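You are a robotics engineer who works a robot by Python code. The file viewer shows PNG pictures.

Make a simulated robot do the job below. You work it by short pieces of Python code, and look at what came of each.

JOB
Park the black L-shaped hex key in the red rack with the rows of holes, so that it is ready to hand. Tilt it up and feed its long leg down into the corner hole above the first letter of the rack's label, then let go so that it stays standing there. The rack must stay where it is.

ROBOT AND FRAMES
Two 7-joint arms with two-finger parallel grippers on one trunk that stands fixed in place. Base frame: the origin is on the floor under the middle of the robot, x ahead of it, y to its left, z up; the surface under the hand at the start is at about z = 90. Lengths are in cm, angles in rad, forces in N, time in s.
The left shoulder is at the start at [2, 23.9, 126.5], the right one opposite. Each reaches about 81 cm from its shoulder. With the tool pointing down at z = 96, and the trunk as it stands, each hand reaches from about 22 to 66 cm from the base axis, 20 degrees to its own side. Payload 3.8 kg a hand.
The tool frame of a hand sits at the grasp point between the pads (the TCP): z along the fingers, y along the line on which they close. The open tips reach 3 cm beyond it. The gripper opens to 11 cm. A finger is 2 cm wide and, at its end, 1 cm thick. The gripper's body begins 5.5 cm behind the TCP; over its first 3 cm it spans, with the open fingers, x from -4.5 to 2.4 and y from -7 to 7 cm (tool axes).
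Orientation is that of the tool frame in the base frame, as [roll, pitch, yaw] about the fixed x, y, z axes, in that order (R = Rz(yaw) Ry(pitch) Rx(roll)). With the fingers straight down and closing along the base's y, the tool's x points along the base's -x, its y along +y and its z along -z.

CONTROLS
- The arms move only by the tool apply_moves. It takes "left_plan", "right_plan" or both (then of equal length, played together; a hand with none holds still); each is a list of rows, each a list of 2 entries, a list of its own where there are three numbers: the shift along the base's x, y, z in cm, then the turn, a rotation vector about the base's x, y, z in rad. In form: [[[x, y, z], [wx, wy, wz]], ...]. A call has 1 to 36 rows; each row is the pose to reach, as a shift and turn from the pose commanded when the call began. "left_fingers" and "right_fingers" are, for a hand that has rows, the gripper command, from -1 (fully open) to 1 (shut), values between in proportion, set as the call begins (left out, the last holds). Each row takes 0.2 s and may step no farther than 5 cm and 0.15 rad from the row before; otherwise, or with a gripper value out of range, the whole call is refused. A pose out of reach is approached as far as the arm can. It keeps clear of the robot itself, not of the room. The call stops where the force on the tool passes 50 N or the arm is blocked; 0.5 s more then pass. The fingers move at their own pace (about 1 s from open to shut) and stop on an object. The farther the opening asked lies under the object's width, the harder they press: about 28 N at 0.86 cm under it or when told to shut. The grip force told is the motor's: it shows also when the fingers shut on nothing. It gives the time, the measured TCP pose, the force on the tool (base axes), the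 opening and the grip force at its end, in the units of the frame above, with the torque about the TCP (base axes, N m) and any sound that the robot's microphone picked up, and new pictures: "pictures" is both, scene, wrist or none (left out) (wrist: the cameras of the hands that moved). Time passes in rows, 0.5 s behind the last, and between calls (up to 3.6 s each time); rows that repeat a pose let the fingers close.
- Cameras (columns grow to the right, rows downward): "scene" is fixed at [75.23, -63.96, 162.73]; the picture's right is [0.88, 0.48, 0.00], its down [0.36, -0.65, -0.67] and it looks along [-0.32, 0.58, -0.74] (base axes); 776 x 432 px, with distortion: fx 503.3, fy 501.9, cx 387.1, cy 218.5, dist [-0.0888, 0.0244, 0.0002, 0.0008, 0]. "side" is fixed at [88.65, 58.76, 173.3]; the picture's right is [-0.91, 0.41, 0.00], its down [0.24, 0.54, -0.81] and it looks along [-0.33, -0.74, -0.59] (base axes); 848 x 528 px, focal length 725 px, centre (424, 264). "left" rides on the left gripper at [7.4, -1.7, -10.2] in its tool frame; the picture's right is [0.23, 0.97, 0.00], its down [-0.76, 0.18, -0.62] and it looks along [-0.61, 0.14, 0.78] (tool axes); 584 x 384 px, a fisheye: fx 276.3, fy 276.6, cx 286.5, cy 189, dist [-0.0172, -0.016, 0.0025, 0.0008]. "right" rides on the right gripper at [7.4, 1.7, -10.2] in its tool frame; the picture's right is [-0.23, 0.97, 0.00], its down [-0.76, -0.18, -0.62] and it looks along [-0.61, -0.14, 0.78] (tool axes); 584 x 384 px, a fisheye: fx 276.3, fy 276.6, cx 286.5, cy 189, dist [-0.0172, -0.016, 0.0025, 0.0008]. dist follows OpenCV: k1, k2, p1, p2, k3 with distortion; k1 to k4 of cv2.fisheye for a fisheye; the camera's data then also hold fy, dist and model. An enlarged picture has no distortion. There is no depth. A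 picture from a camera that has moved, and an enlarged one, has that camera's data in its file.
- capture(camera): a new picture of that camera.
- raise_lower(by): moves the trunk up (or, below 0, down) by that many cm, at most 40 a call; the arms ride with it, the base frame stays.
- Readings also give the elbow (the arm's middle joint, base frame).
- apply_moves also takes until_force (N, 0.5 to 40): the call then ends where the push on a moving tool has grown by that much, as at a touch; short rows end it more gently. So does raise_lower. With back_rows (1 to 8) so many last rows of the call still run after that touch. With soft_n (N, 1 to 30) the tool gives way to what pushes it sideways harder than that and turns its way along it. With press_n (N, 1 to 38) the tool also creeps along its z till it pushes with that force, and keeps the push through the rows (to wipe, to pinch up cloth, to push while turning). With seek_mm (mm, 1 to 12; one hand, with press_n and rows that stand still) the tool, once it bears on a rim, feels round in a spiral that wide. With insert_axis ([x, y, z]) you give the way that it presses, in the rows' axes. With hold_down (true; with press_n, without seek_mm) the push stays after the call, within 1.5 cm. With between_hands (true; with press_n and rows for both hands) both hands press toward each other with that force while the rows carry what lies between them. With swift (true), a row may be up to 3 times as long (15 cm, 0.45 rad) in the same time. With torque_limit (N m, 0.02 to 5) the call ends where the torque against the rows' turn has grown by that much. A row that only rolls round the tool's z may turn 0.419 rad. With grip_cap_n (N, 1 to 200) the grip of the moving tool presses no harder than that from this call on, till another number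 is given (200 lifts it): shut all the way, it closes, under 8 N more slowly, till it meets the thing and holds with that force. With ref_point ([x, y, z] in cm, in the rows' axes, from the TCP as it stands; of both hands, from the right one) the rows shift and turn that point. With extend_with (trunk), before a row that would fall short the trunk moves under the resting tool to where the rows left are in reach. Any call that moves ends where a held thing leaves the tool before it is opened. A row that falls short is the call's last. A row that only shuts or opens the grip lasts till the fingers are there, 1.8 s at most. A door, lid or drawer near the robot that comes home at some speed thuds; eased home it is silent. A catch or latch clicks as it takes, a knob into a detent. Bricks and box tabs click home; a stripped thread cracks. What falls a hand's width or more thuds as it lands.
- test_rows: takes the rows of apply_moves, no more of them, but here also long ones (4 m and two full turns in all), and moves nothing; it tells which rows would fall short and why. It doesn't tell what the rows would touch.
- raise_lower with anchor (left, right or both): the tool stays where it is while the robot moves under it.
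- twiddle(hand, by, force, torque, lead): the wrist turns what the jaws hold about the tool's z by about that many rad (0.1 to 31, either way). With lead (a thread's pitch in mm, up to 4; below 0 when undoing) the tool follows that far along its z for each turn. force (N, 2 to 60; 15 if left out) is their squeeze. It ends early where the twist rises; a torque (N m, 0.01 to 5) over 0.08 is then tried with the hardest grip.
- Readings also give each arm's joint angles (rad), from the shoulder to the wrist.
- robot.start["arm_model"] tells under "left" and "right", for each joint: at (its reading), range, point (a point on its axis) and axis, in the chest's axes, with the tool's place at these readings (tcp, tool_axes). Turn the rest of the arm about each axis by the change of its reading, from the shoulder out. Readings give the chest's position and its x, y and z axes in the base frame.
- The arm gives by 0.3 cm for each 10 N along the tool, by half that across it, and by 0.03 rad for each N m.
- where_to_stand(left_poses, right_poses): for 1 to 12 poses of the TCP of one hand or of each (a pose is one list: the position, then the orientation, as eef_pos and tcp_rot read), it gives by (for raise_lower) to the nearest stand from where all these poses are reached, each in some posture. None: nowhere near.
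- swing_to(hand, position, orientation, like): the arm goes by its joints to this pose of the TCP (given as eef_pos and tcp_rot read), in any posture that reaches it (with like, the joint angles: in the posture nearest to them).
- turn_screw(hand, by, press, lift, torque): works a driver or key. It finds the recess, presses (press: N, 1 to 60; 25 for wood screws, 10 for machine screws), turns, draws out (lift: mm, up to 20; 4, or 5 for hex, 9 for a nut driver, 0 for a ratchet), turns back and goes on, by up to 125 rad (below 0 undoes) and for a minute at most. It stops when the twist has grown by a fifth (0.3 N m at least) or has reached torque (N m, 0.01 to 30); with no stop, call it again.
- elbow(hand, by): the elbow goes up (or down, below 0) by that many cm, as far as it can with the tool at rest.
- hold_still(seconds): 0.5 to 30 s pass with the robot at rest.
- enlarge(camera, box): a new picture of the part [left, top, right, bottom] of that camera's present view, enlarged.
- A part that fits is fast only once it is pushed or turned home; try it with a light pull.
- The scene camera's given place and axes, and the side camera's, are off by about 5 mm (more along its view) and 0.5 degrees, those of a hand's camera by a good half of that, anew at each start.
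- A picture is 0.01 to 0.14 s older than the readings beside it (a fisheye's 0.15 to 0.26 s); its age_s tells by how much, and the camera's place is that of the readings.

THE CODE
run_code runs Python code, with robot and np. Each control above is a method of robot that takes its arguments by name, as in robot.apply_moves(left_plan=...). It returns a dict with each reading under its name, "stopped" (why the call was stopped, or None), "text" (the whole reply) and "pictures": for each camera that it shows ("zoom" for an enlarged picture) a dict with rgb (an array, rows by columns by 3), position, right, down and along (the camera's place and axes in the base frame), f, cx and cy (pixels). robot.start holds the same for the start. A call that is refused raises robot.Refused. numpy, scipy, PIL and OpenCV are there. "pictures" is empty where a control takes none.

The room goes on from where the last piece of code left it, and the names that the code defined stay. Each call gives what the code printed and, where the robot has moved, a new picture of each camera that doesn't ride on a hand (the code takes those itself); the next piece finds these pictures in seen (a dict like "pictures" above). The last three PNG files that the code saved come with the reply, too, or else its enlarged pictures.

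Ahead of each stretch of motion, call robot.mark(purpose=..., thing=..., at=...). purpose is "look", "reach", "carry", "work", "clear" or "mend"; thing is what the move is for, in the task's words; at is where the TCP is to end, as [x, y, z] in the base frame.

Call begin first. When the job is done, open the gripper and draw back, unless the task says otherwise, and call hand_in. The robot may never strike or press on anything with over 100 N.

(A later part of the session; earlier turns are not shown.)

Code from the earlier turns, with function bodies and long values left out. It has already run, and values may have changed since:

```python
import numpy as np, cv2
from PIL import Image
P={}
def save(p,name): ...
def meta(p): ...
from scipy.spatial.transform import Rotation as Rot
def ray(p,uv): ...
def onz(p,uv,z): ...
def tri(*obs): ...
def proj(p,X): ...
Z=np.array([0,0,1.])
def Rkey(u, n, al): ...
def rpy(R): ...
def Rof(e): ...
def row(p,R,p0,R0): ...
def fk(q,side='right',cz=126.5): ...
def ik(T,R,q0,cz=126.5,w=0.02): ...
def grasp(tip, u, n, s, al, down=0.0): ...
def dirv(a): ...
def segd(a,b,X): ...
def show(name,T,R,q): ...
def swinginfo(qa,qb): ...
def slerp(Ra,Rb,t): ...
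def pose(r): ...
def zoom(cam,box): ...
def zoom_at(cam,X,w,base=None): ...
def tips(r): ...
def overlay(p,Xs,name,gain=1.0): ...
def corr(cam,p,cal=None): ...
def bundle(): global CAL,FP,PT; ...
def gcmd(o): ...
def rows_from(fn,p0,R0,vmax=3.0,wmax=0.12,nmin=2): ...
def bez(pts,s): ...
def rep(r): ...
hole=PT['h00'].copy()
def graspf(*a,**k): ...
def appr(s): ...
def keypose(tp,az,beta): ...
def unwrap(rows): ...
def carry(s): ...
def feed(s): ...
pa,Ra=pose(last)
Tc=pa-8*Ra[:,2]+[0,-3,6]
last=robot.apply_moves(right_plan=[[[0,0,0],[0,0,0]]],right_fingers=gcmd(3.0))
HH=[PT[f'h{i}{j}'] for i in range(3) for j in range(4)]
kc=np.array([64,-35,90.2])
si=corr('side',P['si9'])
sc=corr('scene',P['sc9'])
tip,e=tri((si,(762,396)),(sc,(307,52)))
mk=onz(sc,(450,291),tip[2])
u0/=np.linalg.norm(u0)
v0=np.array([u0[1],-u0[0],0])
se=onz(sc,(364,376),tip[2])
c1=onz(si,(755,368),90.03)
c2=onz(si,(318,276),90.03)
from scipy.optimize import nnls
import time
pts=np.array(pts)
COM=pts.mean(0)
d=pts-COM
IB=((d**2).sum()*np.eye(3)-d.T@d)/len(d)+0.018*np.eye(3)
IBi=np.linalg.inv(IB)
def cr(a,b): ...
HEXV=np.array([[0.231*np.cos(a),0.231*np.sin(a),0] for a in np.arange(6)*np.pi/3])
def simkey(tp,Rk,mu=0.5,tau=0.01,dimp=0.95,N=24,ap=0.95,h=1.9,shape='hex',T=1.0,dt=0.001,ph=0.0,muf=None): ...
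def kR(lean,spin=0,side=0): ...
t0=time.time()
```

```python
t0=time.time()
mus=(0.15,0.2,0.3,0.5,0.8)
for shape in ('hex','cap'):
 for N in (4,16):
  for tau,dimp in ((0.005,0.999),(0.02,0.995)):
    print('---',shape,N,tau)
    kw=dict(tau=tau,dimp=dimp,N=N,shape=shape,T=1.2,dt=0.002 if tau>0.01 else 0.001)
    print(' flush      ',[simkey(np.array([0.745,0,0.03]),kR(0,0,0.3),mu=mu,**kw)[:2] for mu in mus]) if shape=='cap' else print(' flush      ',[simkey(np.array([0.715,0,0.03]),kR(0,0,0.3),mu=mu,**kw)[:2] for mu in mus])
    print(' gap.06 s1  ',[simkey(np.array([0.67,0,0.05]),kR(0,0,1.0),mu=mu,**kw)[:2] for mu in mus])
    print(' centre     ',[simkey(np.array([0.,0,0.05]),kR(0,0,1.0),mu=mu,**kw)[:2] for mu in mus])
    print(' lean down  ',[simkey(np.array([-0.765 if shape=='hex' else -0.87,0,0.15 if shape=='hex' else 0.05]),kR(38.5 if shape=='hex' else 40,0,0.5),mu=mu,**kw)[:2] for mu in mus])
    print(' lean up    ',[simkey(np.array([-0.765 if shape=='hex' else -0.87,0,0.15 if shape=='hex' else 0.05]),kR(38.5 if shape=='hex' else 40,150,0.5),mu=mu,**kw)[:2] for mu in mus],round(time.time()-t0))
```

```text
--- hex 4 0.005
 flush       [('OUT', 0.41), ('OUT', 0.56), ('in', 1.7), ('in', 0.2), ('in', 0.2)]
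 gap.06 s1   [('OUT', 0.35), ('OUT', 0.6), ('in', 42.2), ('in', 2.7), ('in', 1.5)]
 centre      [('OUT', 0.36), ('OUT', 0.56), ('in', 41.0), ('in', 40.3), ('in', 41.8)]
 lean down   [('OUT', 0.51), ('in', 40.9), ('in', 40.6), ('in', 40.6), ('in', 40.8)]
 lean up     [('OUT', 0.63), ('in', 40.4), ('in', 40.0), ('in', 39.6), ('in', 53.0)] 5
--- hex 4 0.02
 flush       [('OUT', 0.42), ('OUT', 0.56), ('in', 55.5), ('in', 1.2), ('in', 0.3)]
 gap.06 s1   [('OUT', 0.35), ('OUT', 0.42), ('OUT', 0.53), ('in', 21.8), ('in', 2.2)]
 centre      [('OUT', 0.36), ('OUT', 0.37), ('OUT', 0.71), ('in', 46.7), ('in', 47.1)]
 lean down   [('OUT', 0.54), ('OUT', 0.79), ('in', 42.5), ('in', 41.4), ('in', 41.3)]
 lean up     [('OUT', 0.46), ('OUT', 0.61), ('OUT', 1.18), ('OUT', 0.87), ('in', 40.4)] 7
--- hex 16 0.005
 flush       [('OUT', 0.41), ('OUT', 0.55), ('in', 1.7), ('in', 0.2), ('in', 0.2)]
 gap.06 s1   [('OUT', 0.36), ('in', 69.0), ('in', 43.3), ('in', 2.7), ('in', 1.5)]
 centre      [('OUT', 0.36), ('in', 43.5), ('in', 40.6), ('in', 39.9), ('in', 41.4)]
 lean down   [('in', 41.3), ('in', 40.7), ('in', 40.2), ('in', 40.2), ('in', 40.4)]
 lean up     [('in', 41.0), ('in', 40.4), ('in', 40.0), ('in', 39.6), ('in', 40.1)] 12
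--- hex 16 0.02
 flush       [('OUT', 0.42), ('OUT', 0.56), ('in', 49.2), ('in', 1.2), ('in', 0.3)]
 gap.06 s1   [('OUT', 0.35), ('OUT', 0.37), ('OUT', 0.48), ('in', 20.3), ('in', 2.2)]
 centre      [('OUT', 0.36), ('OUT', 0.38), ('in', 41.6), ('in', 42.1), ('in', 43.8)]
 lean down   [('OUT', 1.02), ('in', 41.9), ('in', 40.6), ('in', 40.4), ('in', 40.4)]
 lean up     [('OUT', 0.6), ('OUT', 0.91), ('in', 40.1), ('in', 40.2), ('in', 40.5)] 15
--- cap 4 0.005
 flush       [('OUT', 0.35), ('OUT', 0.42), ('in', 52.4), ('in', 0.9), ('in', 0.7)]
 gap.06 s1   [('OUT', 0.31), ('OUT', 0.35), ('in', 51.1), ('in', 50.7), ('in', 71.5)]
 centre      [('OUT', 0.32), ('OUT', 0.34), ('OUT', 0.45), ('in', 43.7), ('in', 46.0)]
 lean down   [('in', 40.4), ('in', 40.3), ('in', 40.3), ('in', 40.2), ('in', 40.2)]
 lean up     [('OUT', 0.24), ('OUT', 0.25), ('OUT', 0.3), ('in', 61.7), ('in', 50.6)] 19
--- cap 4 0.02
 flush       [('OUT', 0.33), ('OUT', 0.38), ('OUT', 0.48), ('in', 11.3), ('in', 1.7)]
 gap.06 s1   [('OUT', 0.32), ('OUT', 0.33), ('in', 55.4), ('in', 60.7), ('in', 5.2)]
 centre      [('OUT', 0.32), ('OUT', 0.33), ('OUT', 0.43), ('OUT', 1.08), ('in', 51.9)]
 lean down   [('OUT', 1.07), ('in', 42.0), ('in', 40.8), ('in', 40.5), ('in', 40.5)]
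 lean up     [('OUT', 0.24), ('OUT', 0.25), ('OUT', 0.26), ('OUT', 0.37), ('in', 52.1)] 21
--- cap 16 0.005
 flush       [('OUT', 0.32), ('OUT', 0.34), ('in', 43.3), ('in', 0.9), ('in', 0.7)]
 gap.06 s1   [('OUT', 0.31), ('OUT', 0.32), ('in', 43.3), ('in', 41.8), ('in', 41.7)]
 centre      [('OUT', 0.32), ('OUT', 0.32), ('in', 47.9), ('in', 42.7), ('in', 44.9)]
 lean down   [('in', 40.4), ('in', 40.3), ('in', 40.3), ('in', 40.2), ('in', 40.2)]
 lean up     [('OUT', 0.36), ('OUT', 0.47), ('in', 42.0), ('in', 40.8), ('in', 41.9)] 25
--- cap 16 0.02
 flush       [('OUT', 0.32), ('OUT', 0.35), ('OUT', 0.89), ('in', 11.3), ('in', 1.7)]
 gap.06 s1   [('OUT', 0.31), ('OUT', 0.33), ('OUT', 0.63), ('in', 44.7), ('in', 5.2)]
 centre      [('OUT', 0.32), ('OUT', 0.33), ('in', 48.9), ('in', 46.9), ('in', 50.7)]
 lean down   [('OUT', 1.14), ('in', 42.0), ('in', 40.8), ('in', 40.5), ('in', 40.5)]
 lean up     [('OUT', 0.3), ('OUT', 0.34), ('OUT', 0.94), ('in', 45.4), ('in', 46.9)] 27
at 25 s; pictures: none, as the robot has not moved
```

```python
tip[2]=90.23
pa,Ra=pose(last)
T1,R1=graspf(tip+0.15*v0,u0,Z,6.8,16,down=0.2);print(T1)
Tp=T1+[0,0,2.6]
def appr(s):
    R=slerp(Ra,R1,s);c=bez([pa+3*Ra[:,2],Tp+3*R1[:,2]+[0,0,3],Tp+3*R1[:,2]],s);return c-3*R[:,2],R
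rows=rows_from(appr,pa,Ra,wmax=0.135)
t=robot.test_rows(right_plan=rows+[row(T1-[0,0,0.4],R1,pa,Ra),row(T1+[0,0,2.5]+0.7*v0,R1,pa,Ra)]);print(len(rows),t['text'])
if t['text'].startswith('every'):
    robot.mark(purpose='mend',thing='black L-shaped hex key',at=list(map(float,T1)))
    last=robot.apply_moves(right_plan=rows,right_fingers=gcmd(1.22));rep(last);print(Tp,rpy(R1));r10=last
    KP=[tip,tip-9.29*u0,tip-5*u0,se,c1+[0,0,2.18],c2+[0,0,2.18]]
    P['r10z']=zoom('right',[210,70,370,230]);overlay(corr('right',P['r10z']),KP,'a.png',1.4)
    P['si10']=zoom_at('side',kc+[0,0,1],100);overlay(corr('side',P['si10']),np.r_[tips(last),KP],'b.png',1.4)
    P['sc10']=zoom('scene',[360,340,480,420]);overlay(corr('scene',P['sc10']),np.r_[tips(last),KP],'c.png',1.3)
```

```text
[ 65.391 -33.891  93.189]
10 every row is in reach
t: 27.4
right_eef_pos: [65.21, -33.71, 95.95]
right_tcp_rot: [3.137, -0.277, -0.583]
right_contact_force: [0.3, 0.1, 0.6]
right_moment: [0.01, 0.0, 0.01]
right_opening: 1.25
right_grip_force: 0.0
right_joint angles: [1.566, 0.497, -1.702, 0.798, 1.438, -1.302, -2.222]
right_elbow: [31.49, -36.79, 117.05]
right joints allow a turn about the tool's z of: [5.236, -0.698]
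chest position: [-0.1, 0.0, 117.53]
[ 65.391 -33.891  95.789] [ 3.142 -0.279 -0.585]
at 27 s; pictures: scene, side, a.png, b.png, c.png
```

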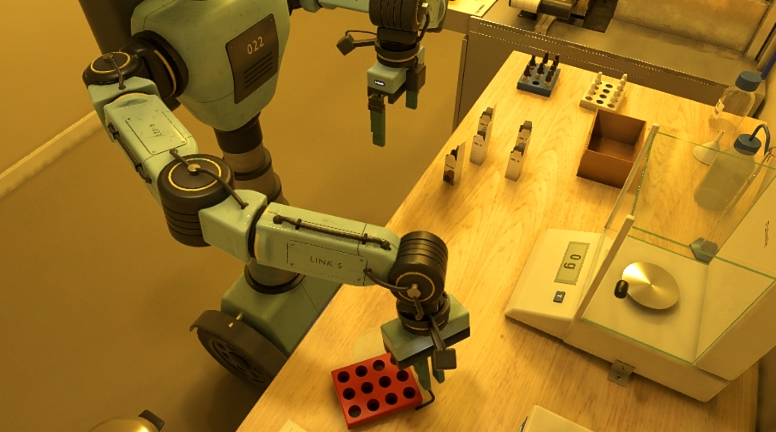

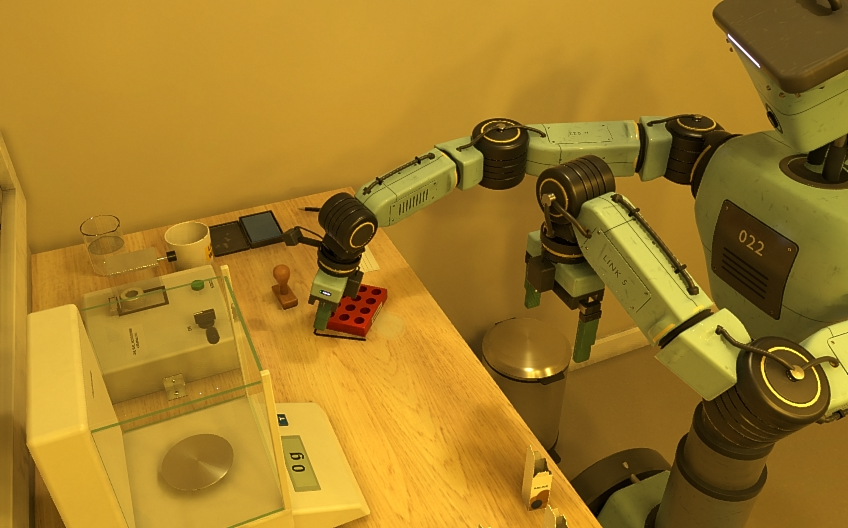

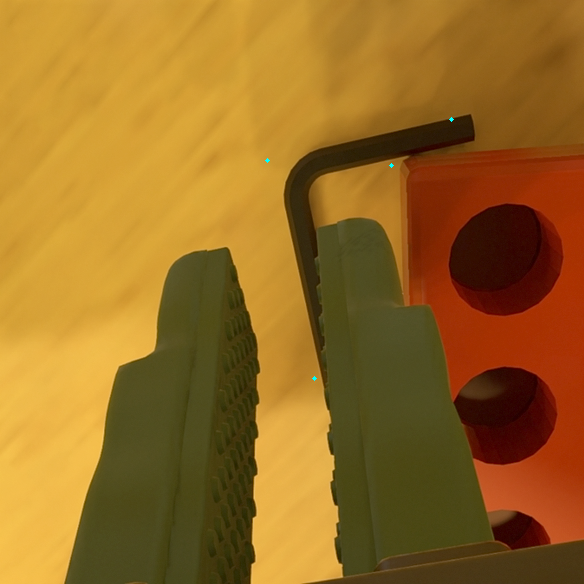

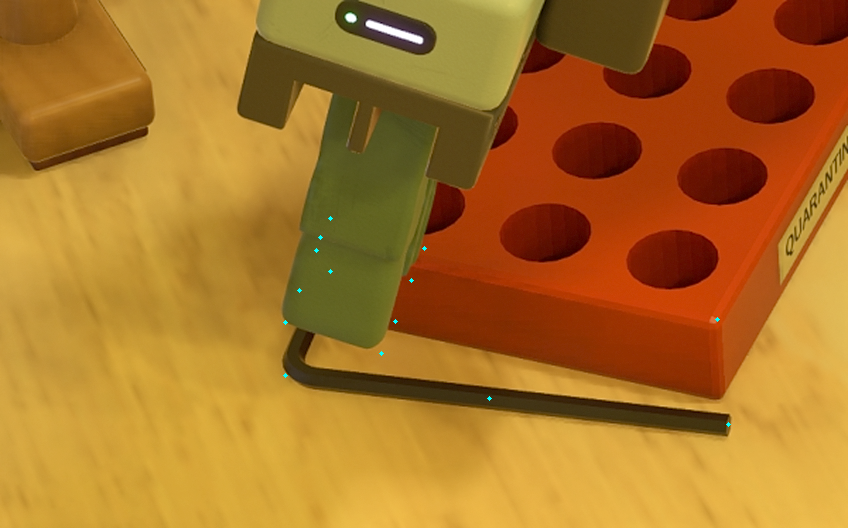

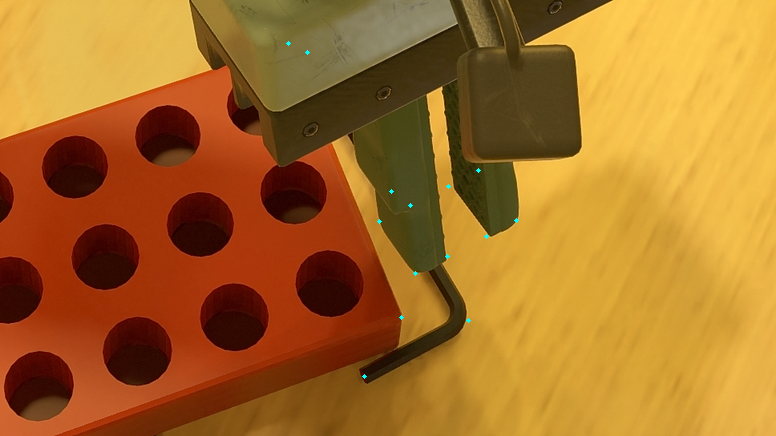

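```python
T,R=pose(last)
hc=corr('right',P['r10z'])
def on_tool_z(p,uv,T,R,z):
    o,d=ray(p,uv);o=R.T@(o-T);d=R.T@d;return o+d*(z-o[2])/d[2]
fa=on_tool_z(hc,(228,247),T,R,2.9);fb=on_tool_z(hc,(317,227),T,R,2.9);print('finger corners',fa,fb)
ymid=(fa[1]+fb[1])/2
for uv in [(299,205),(309,255)]:
    X=onz(hc,uv,90.23);print('key rel',(X-(T+ymid*R[:,1]))@v0,(tip-X)@u0)
for uv in [(405,160),(408,300)]:
    X=onz(hc,uv,92.15);print('rack edge rel',(X-(T+ymid*R[:,1]))@v0,(tip-X)@u0)
sc=corr('scene',P['sc10']);tt=tips(last)
A=onz(sc,(490,237),tt[2][2]+0.08);B=onz(sc,(445,259),tt[6][2]+0.08);print('scene: finger faces rel key',(A-tip)@v0,(B-tip)@v0,'reading',(T-tip)@v0)
```

```text
finger corners [ 1.018 -0.397  2.9  ] [1.036 1.01  2.9  ]
key rel -0.30068647901036993 8.385521702620645
key rel -0.29384666191447933 7.4368108473570205
rack edge rel -2.2437204387542398 9.004365891387572
rack edge rel -1.9201069853370585 6.721112848658805
scene: finger faces rel key 0.883261985139138 -0.5381606277420031 reading 0.20141952830616744
at 27 s; pictures: none, as the robot has not moved
```

```python
sh=-0.3*u0-0.03*v0
rows=[[list(map(float,sh+[0,0,-d])),[0,0,0]] for d in (0.4,0.9,1.4,1.9,2.3,2.55,2.68,2.78,2.88,2.98,3.08,3.18)]
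last=robot.apply_moves(right_plan=rows,until_force=3);rep(last)
P['r11z']=zoom('right',[210,70,370,230]);overlay(corr('right',P['r11z']),None,'a.png',1.5)
P['sc11']=zoom('scene',[360,340,480,420]);overlay(corr('scene',P['sc11']),np.r_[HH,KP],'c.png',1.3)
```

```text
t: 30.1
right_eef_pos: [65.4, -33.96, 93.15]
right_tcp_rot: [3.137, -0.279, -0.583]
right_contact_force: [-2.1, 0.1, 2.7]
right_moment: [0.08, 0.02, 0.03]
right_opening: 1.25
right_grip_force: 0.1
right_joint angles: [1.513, 0.475, -1.695, 0.747, 1.422, -1.257, -2.238]
right_elbow: [31.92, -35.93, 115.11]
right joints allow a turn about the tool's z of: [5.236, -0.698]
chest position: [-0.1, 0.01, 117.53]
stopped in row 11 (right hand): the force on the tool changed by as much as was asked; the commanded pose now lies on the row's line, as far along as the tool got
at 30 s; pictures: scene, side, a.png, c.png
```

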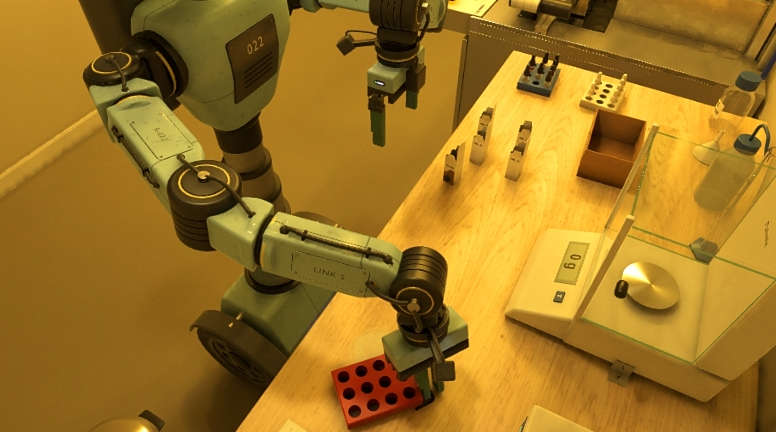

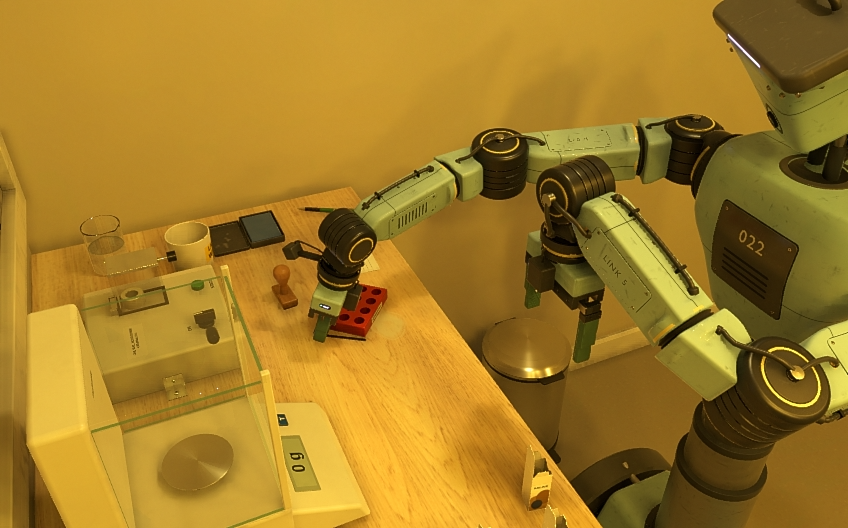

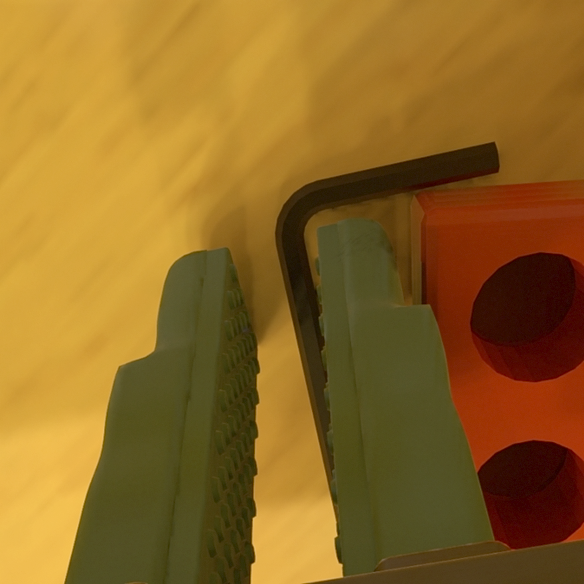

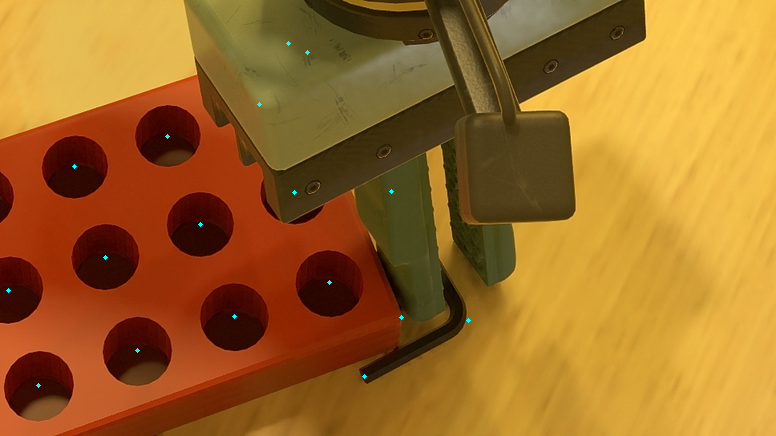

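```python
last=robot.apply_moves(right_plan=[[[0,0,0.05],[0,0,0]]],right_fingers=1);rep(last)
P['r12z']=zoom('right',[210,70,370,230]);overlay(P['r12z'],None,'a.png',1.5)
pa,Ra=pose(last)
tip1=np.array([47.9,-22.2,90.23]);D=tip1-(tip+0.12*v0)
def carry(s): return bez([pa,pa+[0,0,5]-0.8*u0+1.0*v0,pa+[0,0,3.5]+2*v0+0.1*D,pa+D+[0,0,3],pa+D+[0,0,0.08]],s),Ra
rows=rows_from(carry,pa,Ra,vmax=2.2)
T2,R2=graspf(tip1,u0,Z,7.7,-24,down=0.2)
t=robot.test_rows(right_plan=rows+[row(T2,R2,pa,Ra)]);print(len(rows),t['text'],[np.round(r[0],1).tolist() for r in rows])
if 0.25<last['right_opening']<0.5 and t['text'].startswith('every'):
    robot.mark(purpose='mend',thing='black L-shaped hex key',at=list(map(float,pa+D)))
    last=robot.apply_moves(right_plan=rows);rep(last);print(pa+D)
P['r13z']=zoom('right',[210,70,370,230]);overlay(P['r13z'],None,'b.png',1.5)
P['si13']=zoom_at('side',tip1-5*u0,100);overlay(corr('side',P['si13']),[tip1],'c.png',1.4)
```

```text
t: 30.6
right_eef_pos: [65.43, -34.0, 93.17]
right_tcp_rot: [3.137, -0.279, -0.583]
right_contact_force: [0.1, -0.5, 0.3]
right_moment: [-0.02, -0.03, 0.01]
right_opening: 0.33
right_grip_force: 27.6
right_joint angles: [1.513, 0.475, -1.695, 0.745, 1.422, -1.257, -2.241]
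right_elbow: [31.92, -35.93, 115.11]
right joints allow a turn about the tool's z of: [5.236, -0.698]
chest position: [-0.1, 0.0, 117.53]
14 every row is in reach [[0.2, 0.1, 0.8], [0.3, 0.3, 1.6], [0.3, 0.6, 2.4], [-0.0, 1.0, 2.9], [-0.7, 1.7, 3.3], [-1.9, 2.5, 3.4], [-3.4, 3.5, 3.3], [-5.2, 4.5, 3.1], [-7.0, 5.5, 2.7], [-8.8, 6.4, 2.2], [-10.1, 7.1, 1.7], [-11.1, 7.6, 1.1], [-11.6, 7.8, 0.6], [-11.7, 7.9, 0.1]]
t: 33.7
right_eef_pos: [53.78, -26.17, 93.26]
right_tcp_rot: [3.134, -0.28, -0.582]
right_contact_force: [-0.5, 0.0, -1.2]
right_moment: [0.0, 0.02, 0.0]
right_opening: 0.33
right_grip_force: 28.1
right_joint angles: [1.573, 0.73, -1.756, 1.585, 1.285, -1.365, -1.649]
right_elbow: [27.99, -43.13, 116.99]
right joints allow a turn about the tool's z of: [4.712, -1.396]
chest position: [-0.1, 0.0, 117.51]
[ 53.737 -26.113  93.17 ]
at 34 s; pictures: scene, side, a.png, b.png, c.png
```

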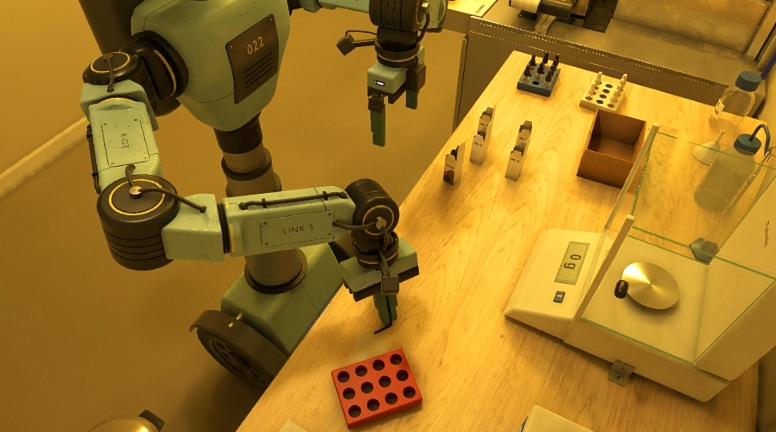

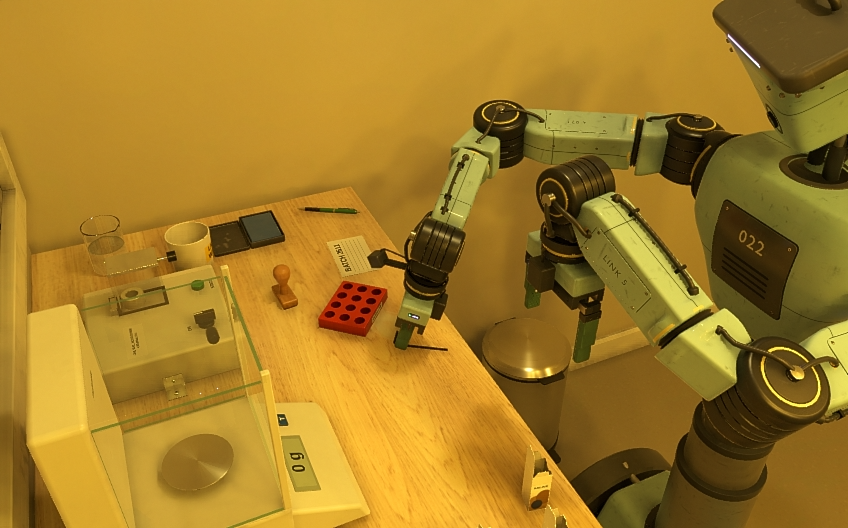

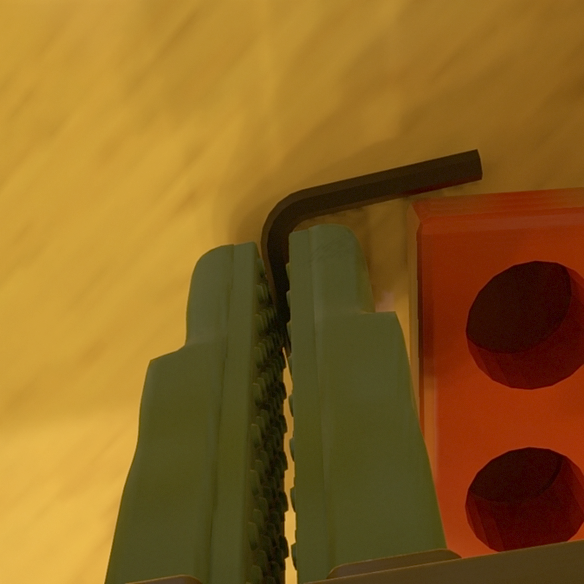

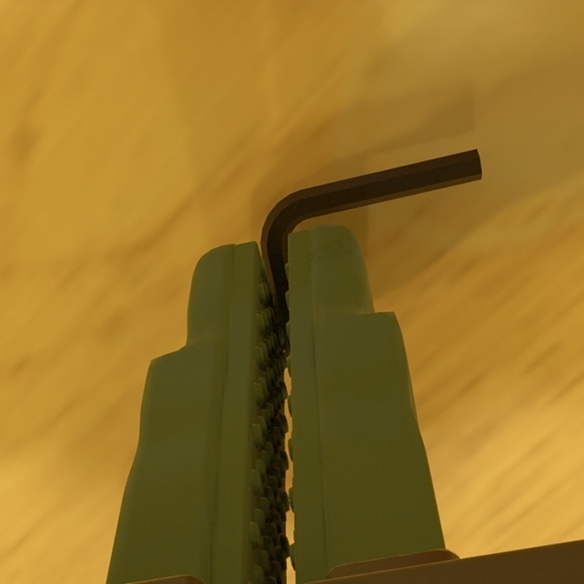

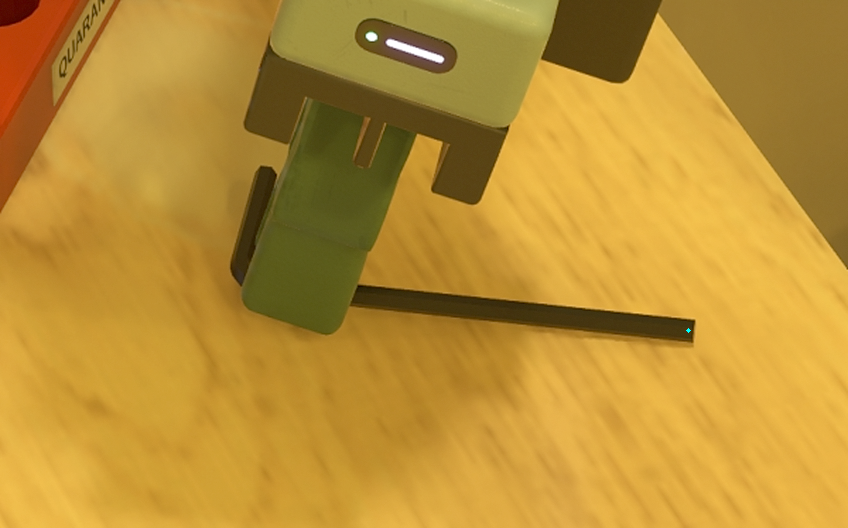

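```python
tip=tip1+0.1*u0
T2,R2=graspf(tip,u0,Z,7.7,-24,down=0.2)
robot.mark(purpose='mend',thing='black L-shaped hex key',at=list(map(float,T2)))
last=robot.apply_moves(right_plan=[[[0,0,-0.03],[0,0,0]]],right_fingers=gcmd(1.6))
pa,Ra=pose(last);Tp=T2+[0,0,0.35]
def appr(s):
    R=slerp(Ra,R2,s);a=pa+3*Ra[:,2];b=Tp+3*R2[:,2];return bez([a,(a+b)/2+[0,0,0.6],b],s)-3*R[:,2],R
last=robot.apply_moves(right_plan=rows_from(appr,pa,Ra,wmax=0.13));rep(last);print(Tp,rpy(R2))
sh=T2-pose(last)[0];sh[2]=0
last=robot.apply_moves(right_plan=[[list(map(float,0.6*sh+[0,0,-d])),[0,0,0]] for d in (0.15,0.27,0.37,0.47,0.57,0.67,0.77,0.87)],until_force=3);rep(last)
P['r14z']=zoom('right',[210,70,370,230]);overlay(P['r14z'],None,'b.png',1.5)
P['si14']=zoom_at('side',tip1-5*u0,100);overlay(corr('side',P['si14']),[tip],'c.png',1.4)
```

```text
t: 36.3
right_eef_pos: [54.43, -26.58, 93.42]
right_tcp_rot: [3.138, 0.417, -0.59]
right_contact_force: [-0.1, -0.5, 0.4]
right_moment: [0.0, 0.0, 0.04]
right_opening: 1.56
right_grip_force: 0.1
right_joint angles: [1.461, 0.489, -1.576, 0.777, 1.862, -1.731, -2.255]
right_elbow: [31.56, -36.21, 114.14]
right joints allow a turn about the tool's z of: [5.411, -0.698]
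chest position: [-0.11, 0.0, 117.51]
[ 54.492 -26.566  93.527] [ 3.142  0.419 -0.585]
t: 37.9
right_eef_pos: [54.54, -26.45, 93.17]
right_tcp_rot: [3.138, 0.415, -0.59]
right_contact_force: [0.2, -0.2, 1.3]
right_moment: [0.03, 0.05, 0.0]
right_opening: 1.56
right_grip_force: 0.0
right_joint angles: [1.456, 0.48, -1.574, 0.761, 1.857, -1.73, -2.264]
right_elbow: [31.96, -36.24, 113.92]
right joints allow a turn about the tool's z of: [5.411, -0.698]
chest position: [-0.11, 0.0, 117.51]
stopped in row 5 (right hand): the force on the tool changed by as much as was asked; the commanded pose now lies on the row's line, as far along as the tool got
at 38 s; pictures: scene, side, b.png, c.png
```

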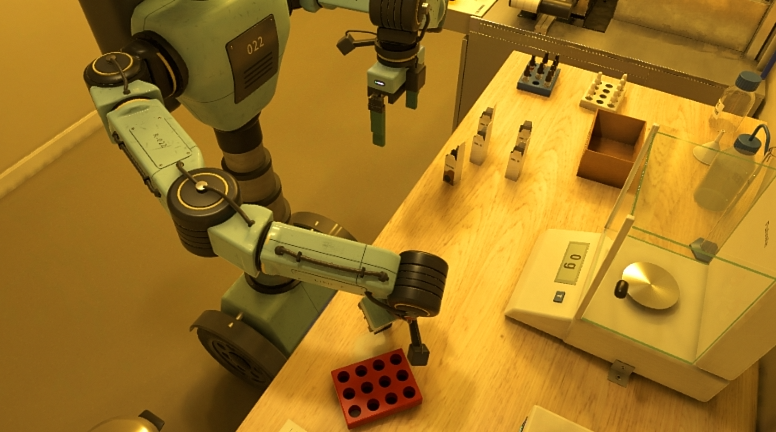

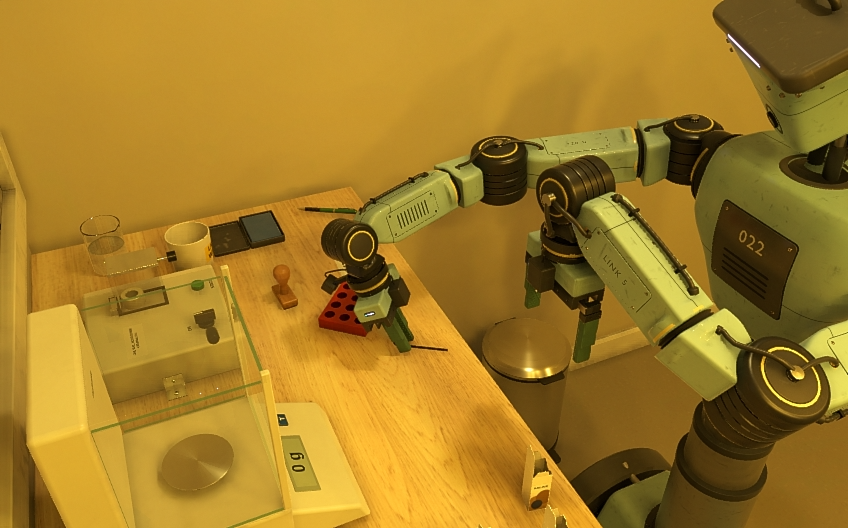

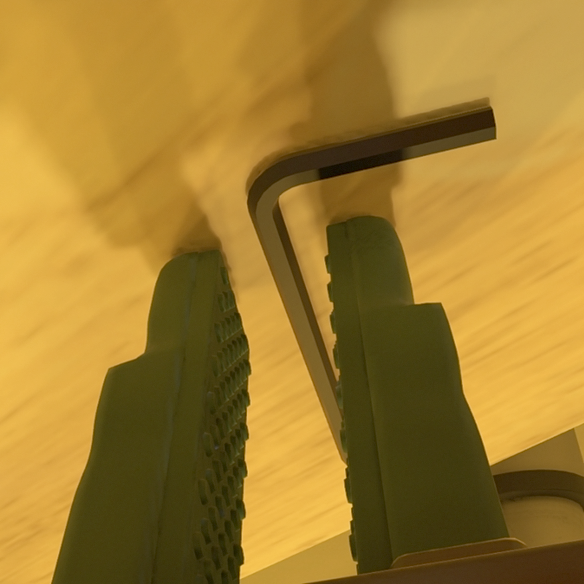

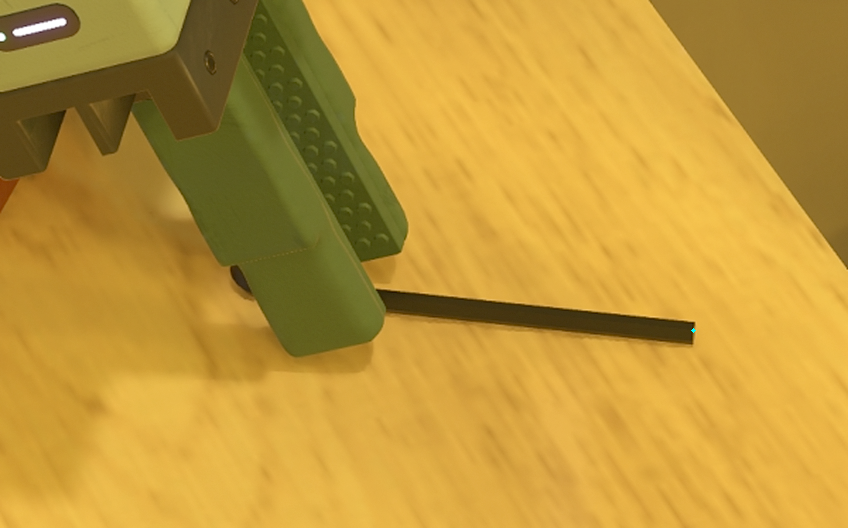

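```python
last=robot.apply_moves(right_plan=[[[0,0,0.02],[0,0,0]]],right_fingers=1);rep(last)
P['r15z']=zoom('right',[210,70,370,230])
pa,Ra=pose(last)
tipT=Ra.T@(tip-pa);tipT[1]=0
uT=Ra.T@np.cross(Z,Ra[:,1]);uT*=np.sign(uT@(Ra.T@u0))/np.linalg.norm(uT)
wT=np.array([0,np.sign(Ra[:,1]@-v0),0]);print(tipT,uT,wT)
BT=np.stack([wT,np.cross(-uT,wT),-uT],1)     # key axes in the tool frame
def Rhand(az,lean,side=0): return (Rot.from_euler('z',az,degrees=True).as_matrix()@kR(lean,0,side))@BT.T
AZ=-86.4;w=dirv(AZ)
Ro=Rhand(AZ,0);tp_end=hole+[0,0,0.8]+0.3*w
def carry(s):
    R=slerp(Ra,Ro,np.clip((s-0.05)/0.87,0,1))
    return bez([tip,tip+[0,0,5],tp_end+[0,0,3.5],tp_end],s)-R@tipT,R
rows=rows_from(carry,pa,Ra,vmax=1.8,wmax=0.125)
q=np.array(last['right_joint angles'])
for s in (0.1,0.25,0.5,0.75,1): q=show('c',*carry(s),q)
Rl=Rhand(AZ,38)
t=robot.test_rows(right_plan=rows+[row(hole-[0,0,1.9]+0.8*w-Ro@tipT,Ro,pa,Ra),row(hole-[0,0,1.8]-0.77*w-Rl@tipT,Rl,pa,Ra)]);print(len(rows),t['text'])
if 0.25<last['right_opening']<0.5 and t['text'].startswith('every'):
    robot.mark(purpose='carry',thing='black L-shaped hex key',at=list(map(float,carry(1)[0])))
    last=robot.apply_moves(right_plan=rows);rep(last);print(carry(1)[0],rpy(Ro));r16=last
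    def keypts(r):
        T,R=pose(r);return np.array([T+R@x for x in (tipT,tipT-9.3*uT,tipT-9.3*uT+3.39*wT)])
    KK=np.r_[keypts(last),hole[None]];print(KK)
    P['si16']=zoom_at('side',hole+[0,0,5],110);overlay(corr('side',P['si16']),KK,'a.png',1.4)
    P['sc16']=zoom_at('scene',hole+[0,-1,5],120);overlay(corr('scene',P['sc16']),KK,'b.png',1.3)
    P['r16z']=zoom('right',[210,70,370,230]);overlay(corr('right',P['r16z']),KK,'c.png',1.4)
```

```text
t: 38.4
right_eef_pos: [54.54, -26.45, 93.17]
right_tcp_rot: [3.138, 0.415, -0.59]
right_contact_force: [-0.2, 0.5, 0.4]
right_moment: [0.01, 0.02, 0.01]
right_opening: 0.4
right_grip_force: 28.1
right_joint angles: [1.456, 0.48, -1.574, 0.761, 1.857, -1.73, -2.264]
right_elbow: [31.96, -36.24, 113.92]
right joints allow a turn about the tool's z of: [5.411, -0.698]
chest position: [-0.1, 0.0, 117.51]
[-6.119  0.     5.909] [-0.915  0.     0.403] [0. 1. 0.]
c T [ 54.624 -26.617  95.241] q [ 1.497  0.556 -1.569  0.931  1.821 -1.68  -2.206] e 0.0 wrist [ 59.575 -30.237 113.223] elb [ 30.869 -38.378 115.287] left 27.6 cam [ 62.357 -33.661 102.47 ]
c T [ 55.232 -27.218  98.769] q [ 1.569  0.698 -1.559  1.249  1.667 -1.536 -2.142] e 0.0 wrist [ 55.508 -29.288 117.654] elb [ 28.597 -42.338 117.379] left 25.6 cam [ 61.297 -33.05  108.303]
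c T [ 56.642 -29.7   102.556] q [ 1.607  0.897 -1.546  1.603  1.336 -1.292 -2.126] e 0.0 wrist [ 48.929 -30.142 119.915] elb [ 24.424 -47.214 118.282] left 23.8 cam [ 58.596 -33.634 114.489]
c T [ 57.187 -32.458 103.222] q [ 1.508  1.098 -1.546  1.863  0.861 -0.963 -2.063] e 0.0 wrist [ 42.811 -32.764 115.642] elb [ 19.294 -51.229 116.391] left 25.3 cam [ 54.208 -35.021 115.316]
c T [ 56.558 -33.748 100.994] q [ 1.287  1.202 -1.507  1.95   0.296 -0.715 -1.835] e 0.0 wrist [ 39.205 -34.841 108.654] elb [ 15.859 -52.884 113.555] left 27.5 cam [ 50.326 -35.843 111.878]
20 every row is in reach
t: 42.7
right_eef_pos: [56.57, -33.73, 100.97]
right_tcp_rot: [3.141, -1.152, 0.066]
right_contact_force: [-0.1, -0.1, -0.3]
right_moment: [-0.01, -0.02, 0.01]
right_opening: 0.35
right_grip_force: 27.6
right_joint angles: [1.337, 1.201, -1.576, 1.944, 0.281, -0.703, -1.803]
right_elbow: [15.76, -53.07, 114.42]
right joints allow a turn about the tool's z of: [6.283, -1.745]
chest position: [0.13, 0.08, 117.72]
[ 56.558 -33.748 100.994] [ 3.142 -1.156  0.063]
[[ 59.474 -33.542  92.977]
 [ 59.509 -33.537 102.277]
 [ 59.731 -36.92  102.277]
 [ 59.474 -33.264  92.212]]
at 43 s; pictures: scene, side, a.png, b.png, c.png
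```

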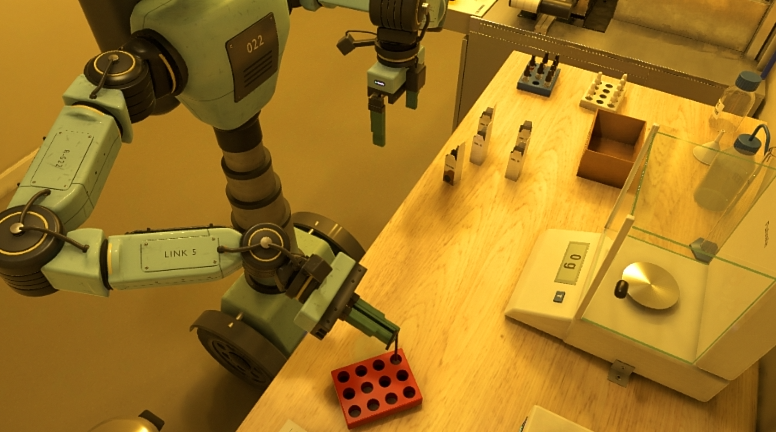

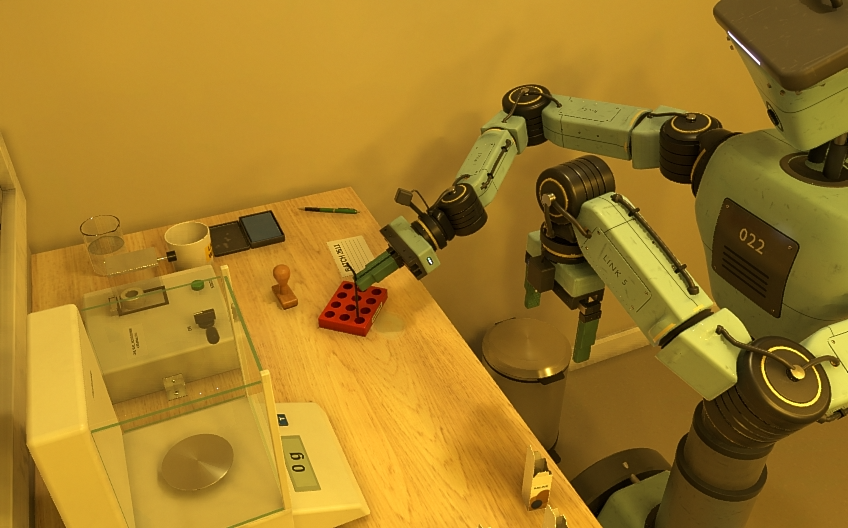

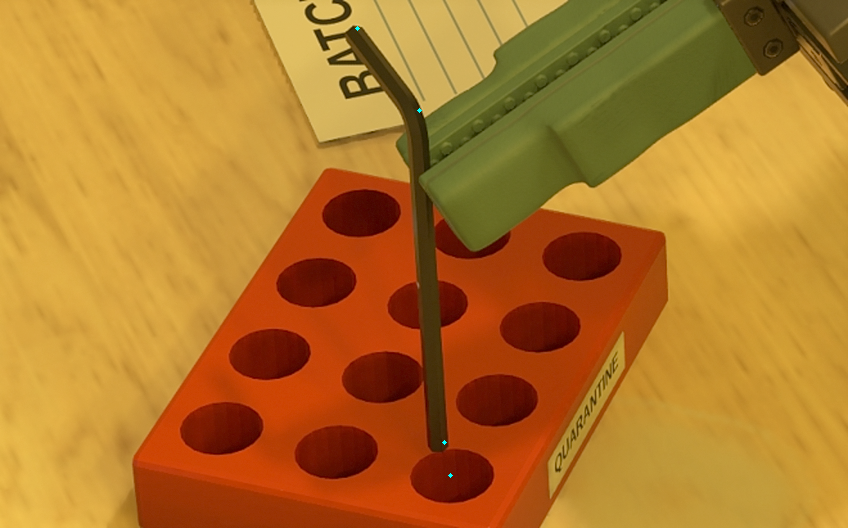

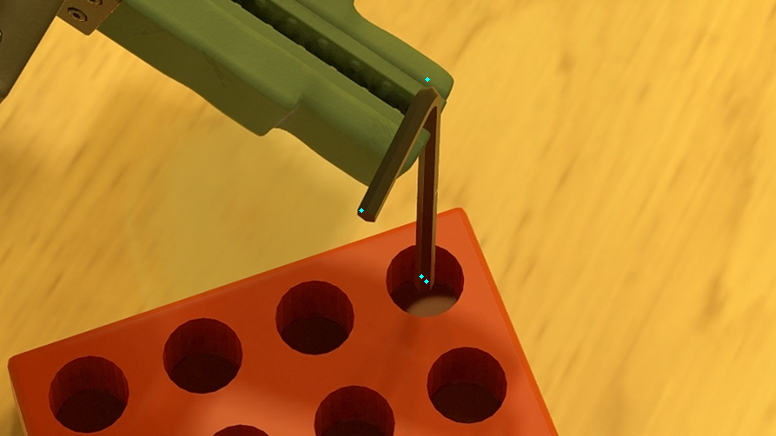

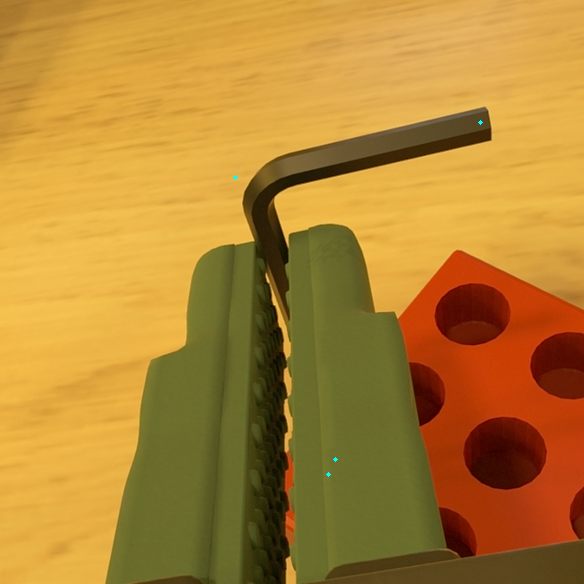

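```python
from scipy.ndimage import map_coordinates, gaussian_filter
from scipy.optimize import minimize
def gradmag(p):
    im=np.sqrt(np.asarray(p['rgb'],float))
    gx=np.stack([gaussian_filter(im[...,c],1.0,order=(0,1)) for c in range(2)],-1);gy=np.stack([gaussian_filter(im[...,c],1.0,order=(1,0)) for c in range(2)],-1)
    return gx,gy
def fitline(p,A,B,rng=14):
    a,b=proj(p,np.array([A,B]));d=(b-a)/np.linalg.norm(b-a);n=np.array([-d[1],d[0]])
    gx,gy=gradmag(p);G=np.sqrt(np.linalg.norm(gx*n[0]+gy*n[1],axis=-1))
    pxcm=p['f']/((A-p['position'])@p['along']);t=np.linspace(0,1,80)[:,None]
    def sc_(x):
        c=a+n*x[0]+t*(b+n*x[1]-a-n*x[0])
        return -sum(map_coordinates(G,(c+s*n*x[2]/2)[:,::-1].T,order=1).mean() for s in (-1,1))
    best=min(([i,j,wd*pxcm] for i in range(-rng,rng+1,2) for j in range(-rng,rng+1,2) for wd in (0.41,0.46)),key=sc_)
    x=minimize(sc_,best,method='Nelder-Mead',options=dict(initial_simplex=np.array(best)+np.r_[np.zeros((1,3)),np.eye(3)])).x
    return a+n*x[0],b+n*x[1],x[2]/pxcm
def fitcircle(p,C,arc=(0,360)):
    gx,gy=gradmag(p);G=np.sqrt(np.sqrt((gx**2+gy**2).sum(-1)));an=np.radians(np.linspace(*arc,90))
    def f(x):
        X=np.c_[C[0]+x[0]+x[2]*np.cos(an),C[1]+x[1]+x[2]*np.sin(an),C[2]+0*an];return -map_coordinates(G,proj(p,X)[:,::-1].T,order=1).mean()
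    best=min(([i,j,0.945] for i in np.arange(-.3,.31,.04) for j in np.arange(-.3,.31,.04)),key=f)
    x=minimize(f,best,method='Nelder-Mead',options=dict(initial_simplex=np.array(best)+0.02*np.r_[np.zeros((1,3)),np.eye(3)])).x
    return x
def keyaxis(si,sc,tp,ax,s_si=(0.3,6.5),s_sc=(0.5,5.5),draw=True):
    pl=[]
    for p,(s0,s1),nm in ((si,s_si,'a.png'),(sc,s_sc,'b.png')):
        a,b,wd=fitline(p,tp+s0*ax,tp+s1*ax);o,d1=ray(p,a);_,d2=ray(p,b);n=np.cross(d1,d2);n/=np.linalg.norm(n);pl.append((n,n@o));print('width',round(wd,3))
        if draw:
            im=np.ascontiguousarray((255*(np.asarray(p['rgb'])/255.)**(1/1.4)).astype(np.uint8));cv2.line(im,tuple(np.round(a).astype(int).tolist()),tuple(np.round(b).astype(int).tolist()),(0,255,255),1);Image.fromarray(im).save(nm)
    d=np.cross(pl[0][0],pl[1][0]);d*=np.sign(d[2])/np.linalg.norm(d)
    X=np.linalg.solve([pl[0][0],pl[1][0],Z],[pl[0][1],pl[1][1],hole[2]])
    return X,d
si=corr('side',P['si16']);sc=corr('scene',P['sc16'])
X,d=keyaxis(si,sc,KK[0]+[0.1,0,0],Z)
sd=np.cross(Z,w)
print('axis at rim',X,'rel hole w,side',(X-hole)@w,(X-hole)@sd,'tilt w,side',np.degrees([d@w,d@sd]))
print('hole',fitcircle(si,hole),fitcircle(sc,hole))
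print('tip',tri((si,(438,445)),(sc,(424,281))),'se',tri((si,(353,32)),(sc,(367,216))))
Hs=np.array(HH);nn=np.linalg.svd(Hs-Hs.mean(0))[2][2];nn*=np.sign(nn[2]);print('rack normal tilt w,side',np.degrees([nn@w,nn@sd]))
a=np.asarray(P['r15z']['rgb']);b=np.asarray(P['r16z']['rgb']);Image.fromarray(np.r_[a[70:300],b[70:300]].astype(np.uint8)).save('c.png')
```

```text
width 0.461
width 0.383
axis at rim [ 59.582 -33.687  92.212] rel hole w,side 0.42890796792645636 0.08157072047461361 tilt w,side [-0.563  0.001]
hole [-0.029  0.025  0.932] [-0.039  0.014  0.935]
tip (array([ 59.597, -33.588,  92.887]), [0.005, 0.005]) se (array([ 59.854, -36.936, 102.178]), [0.033, 0.033])
rack normal tilt w,side [ 0.012 -0.298]
at 43 s; pictures: a.png, b.png, c.png
```

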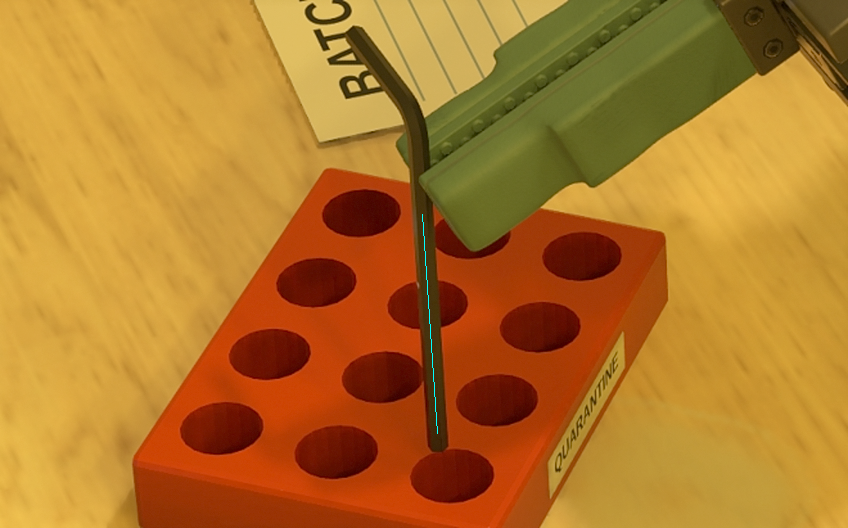

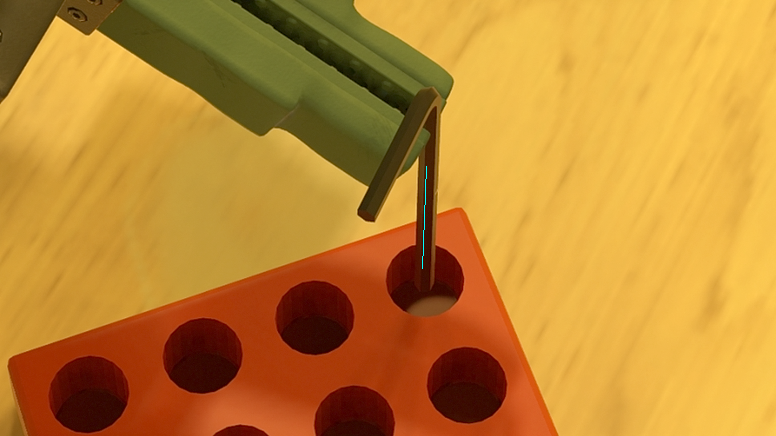

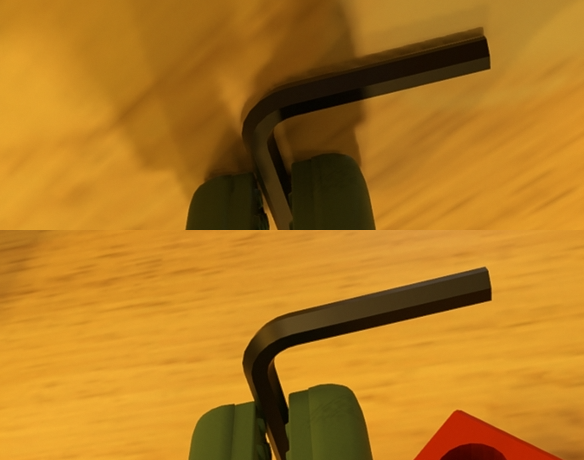

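```python
def fitline(p,A,B,rng=14,wd=0.46):
    a,b=proj(p,np.array([A,B]));d=(b-a)/np.linalg.norm(b-a);n=np.array([-d[1],d[0]])
    gx,gy=gradmag(p);G=np.sqrt(np.linalg.norm(gx*n[0]+gy*n[1],axis=-1))
    t=np.linspace(0,1,80)[:,None];pxcm=p['f']/((A+t*(B-A)-p['position'])@p['along'])[:,None]
    def sc_(x):
        c=a+n*x[0]+t*(b+n*x[1]-a-n*x[0])
        return -sum(map_coordinates(G,(c+s*n*wd*pxcm/2)[:,::-1].T,order=1).mean() for s in (-1,1))
    best=min(([i,j] for i in range(-rng,rng+1) for j in range(-rng,rng+1)),key=sc_)
    x=minimize(sc_,best,method='Nelder-Mead',options=dict(initial_simplex=np.array(best)+0.6*np.r_[np.zeros((1,2)),np.eye(2)])).x
    return a+n*x[0],b+n*x[1],wd
hole=PT['h00']+[-0.035,0.02,0]
X,d=keyaxis(si,sc,KK[0]+[0.1,0,0],Z)
print('axis at rim',X,'rel hole w,side',(X-hole)@w,(X-hole)@sd,'tilt w,side',np.degrees([d@w,d@sd]))
```

```text
width 0.46
width 0.46
axis at rim [ 59.604 -33.616  92.212] rel hole w,side 0.3817507781979437 0.14178448157409415 tilt w,side [-0.441 -0.037]
at 43 s; pictures: a.png, b.png
```

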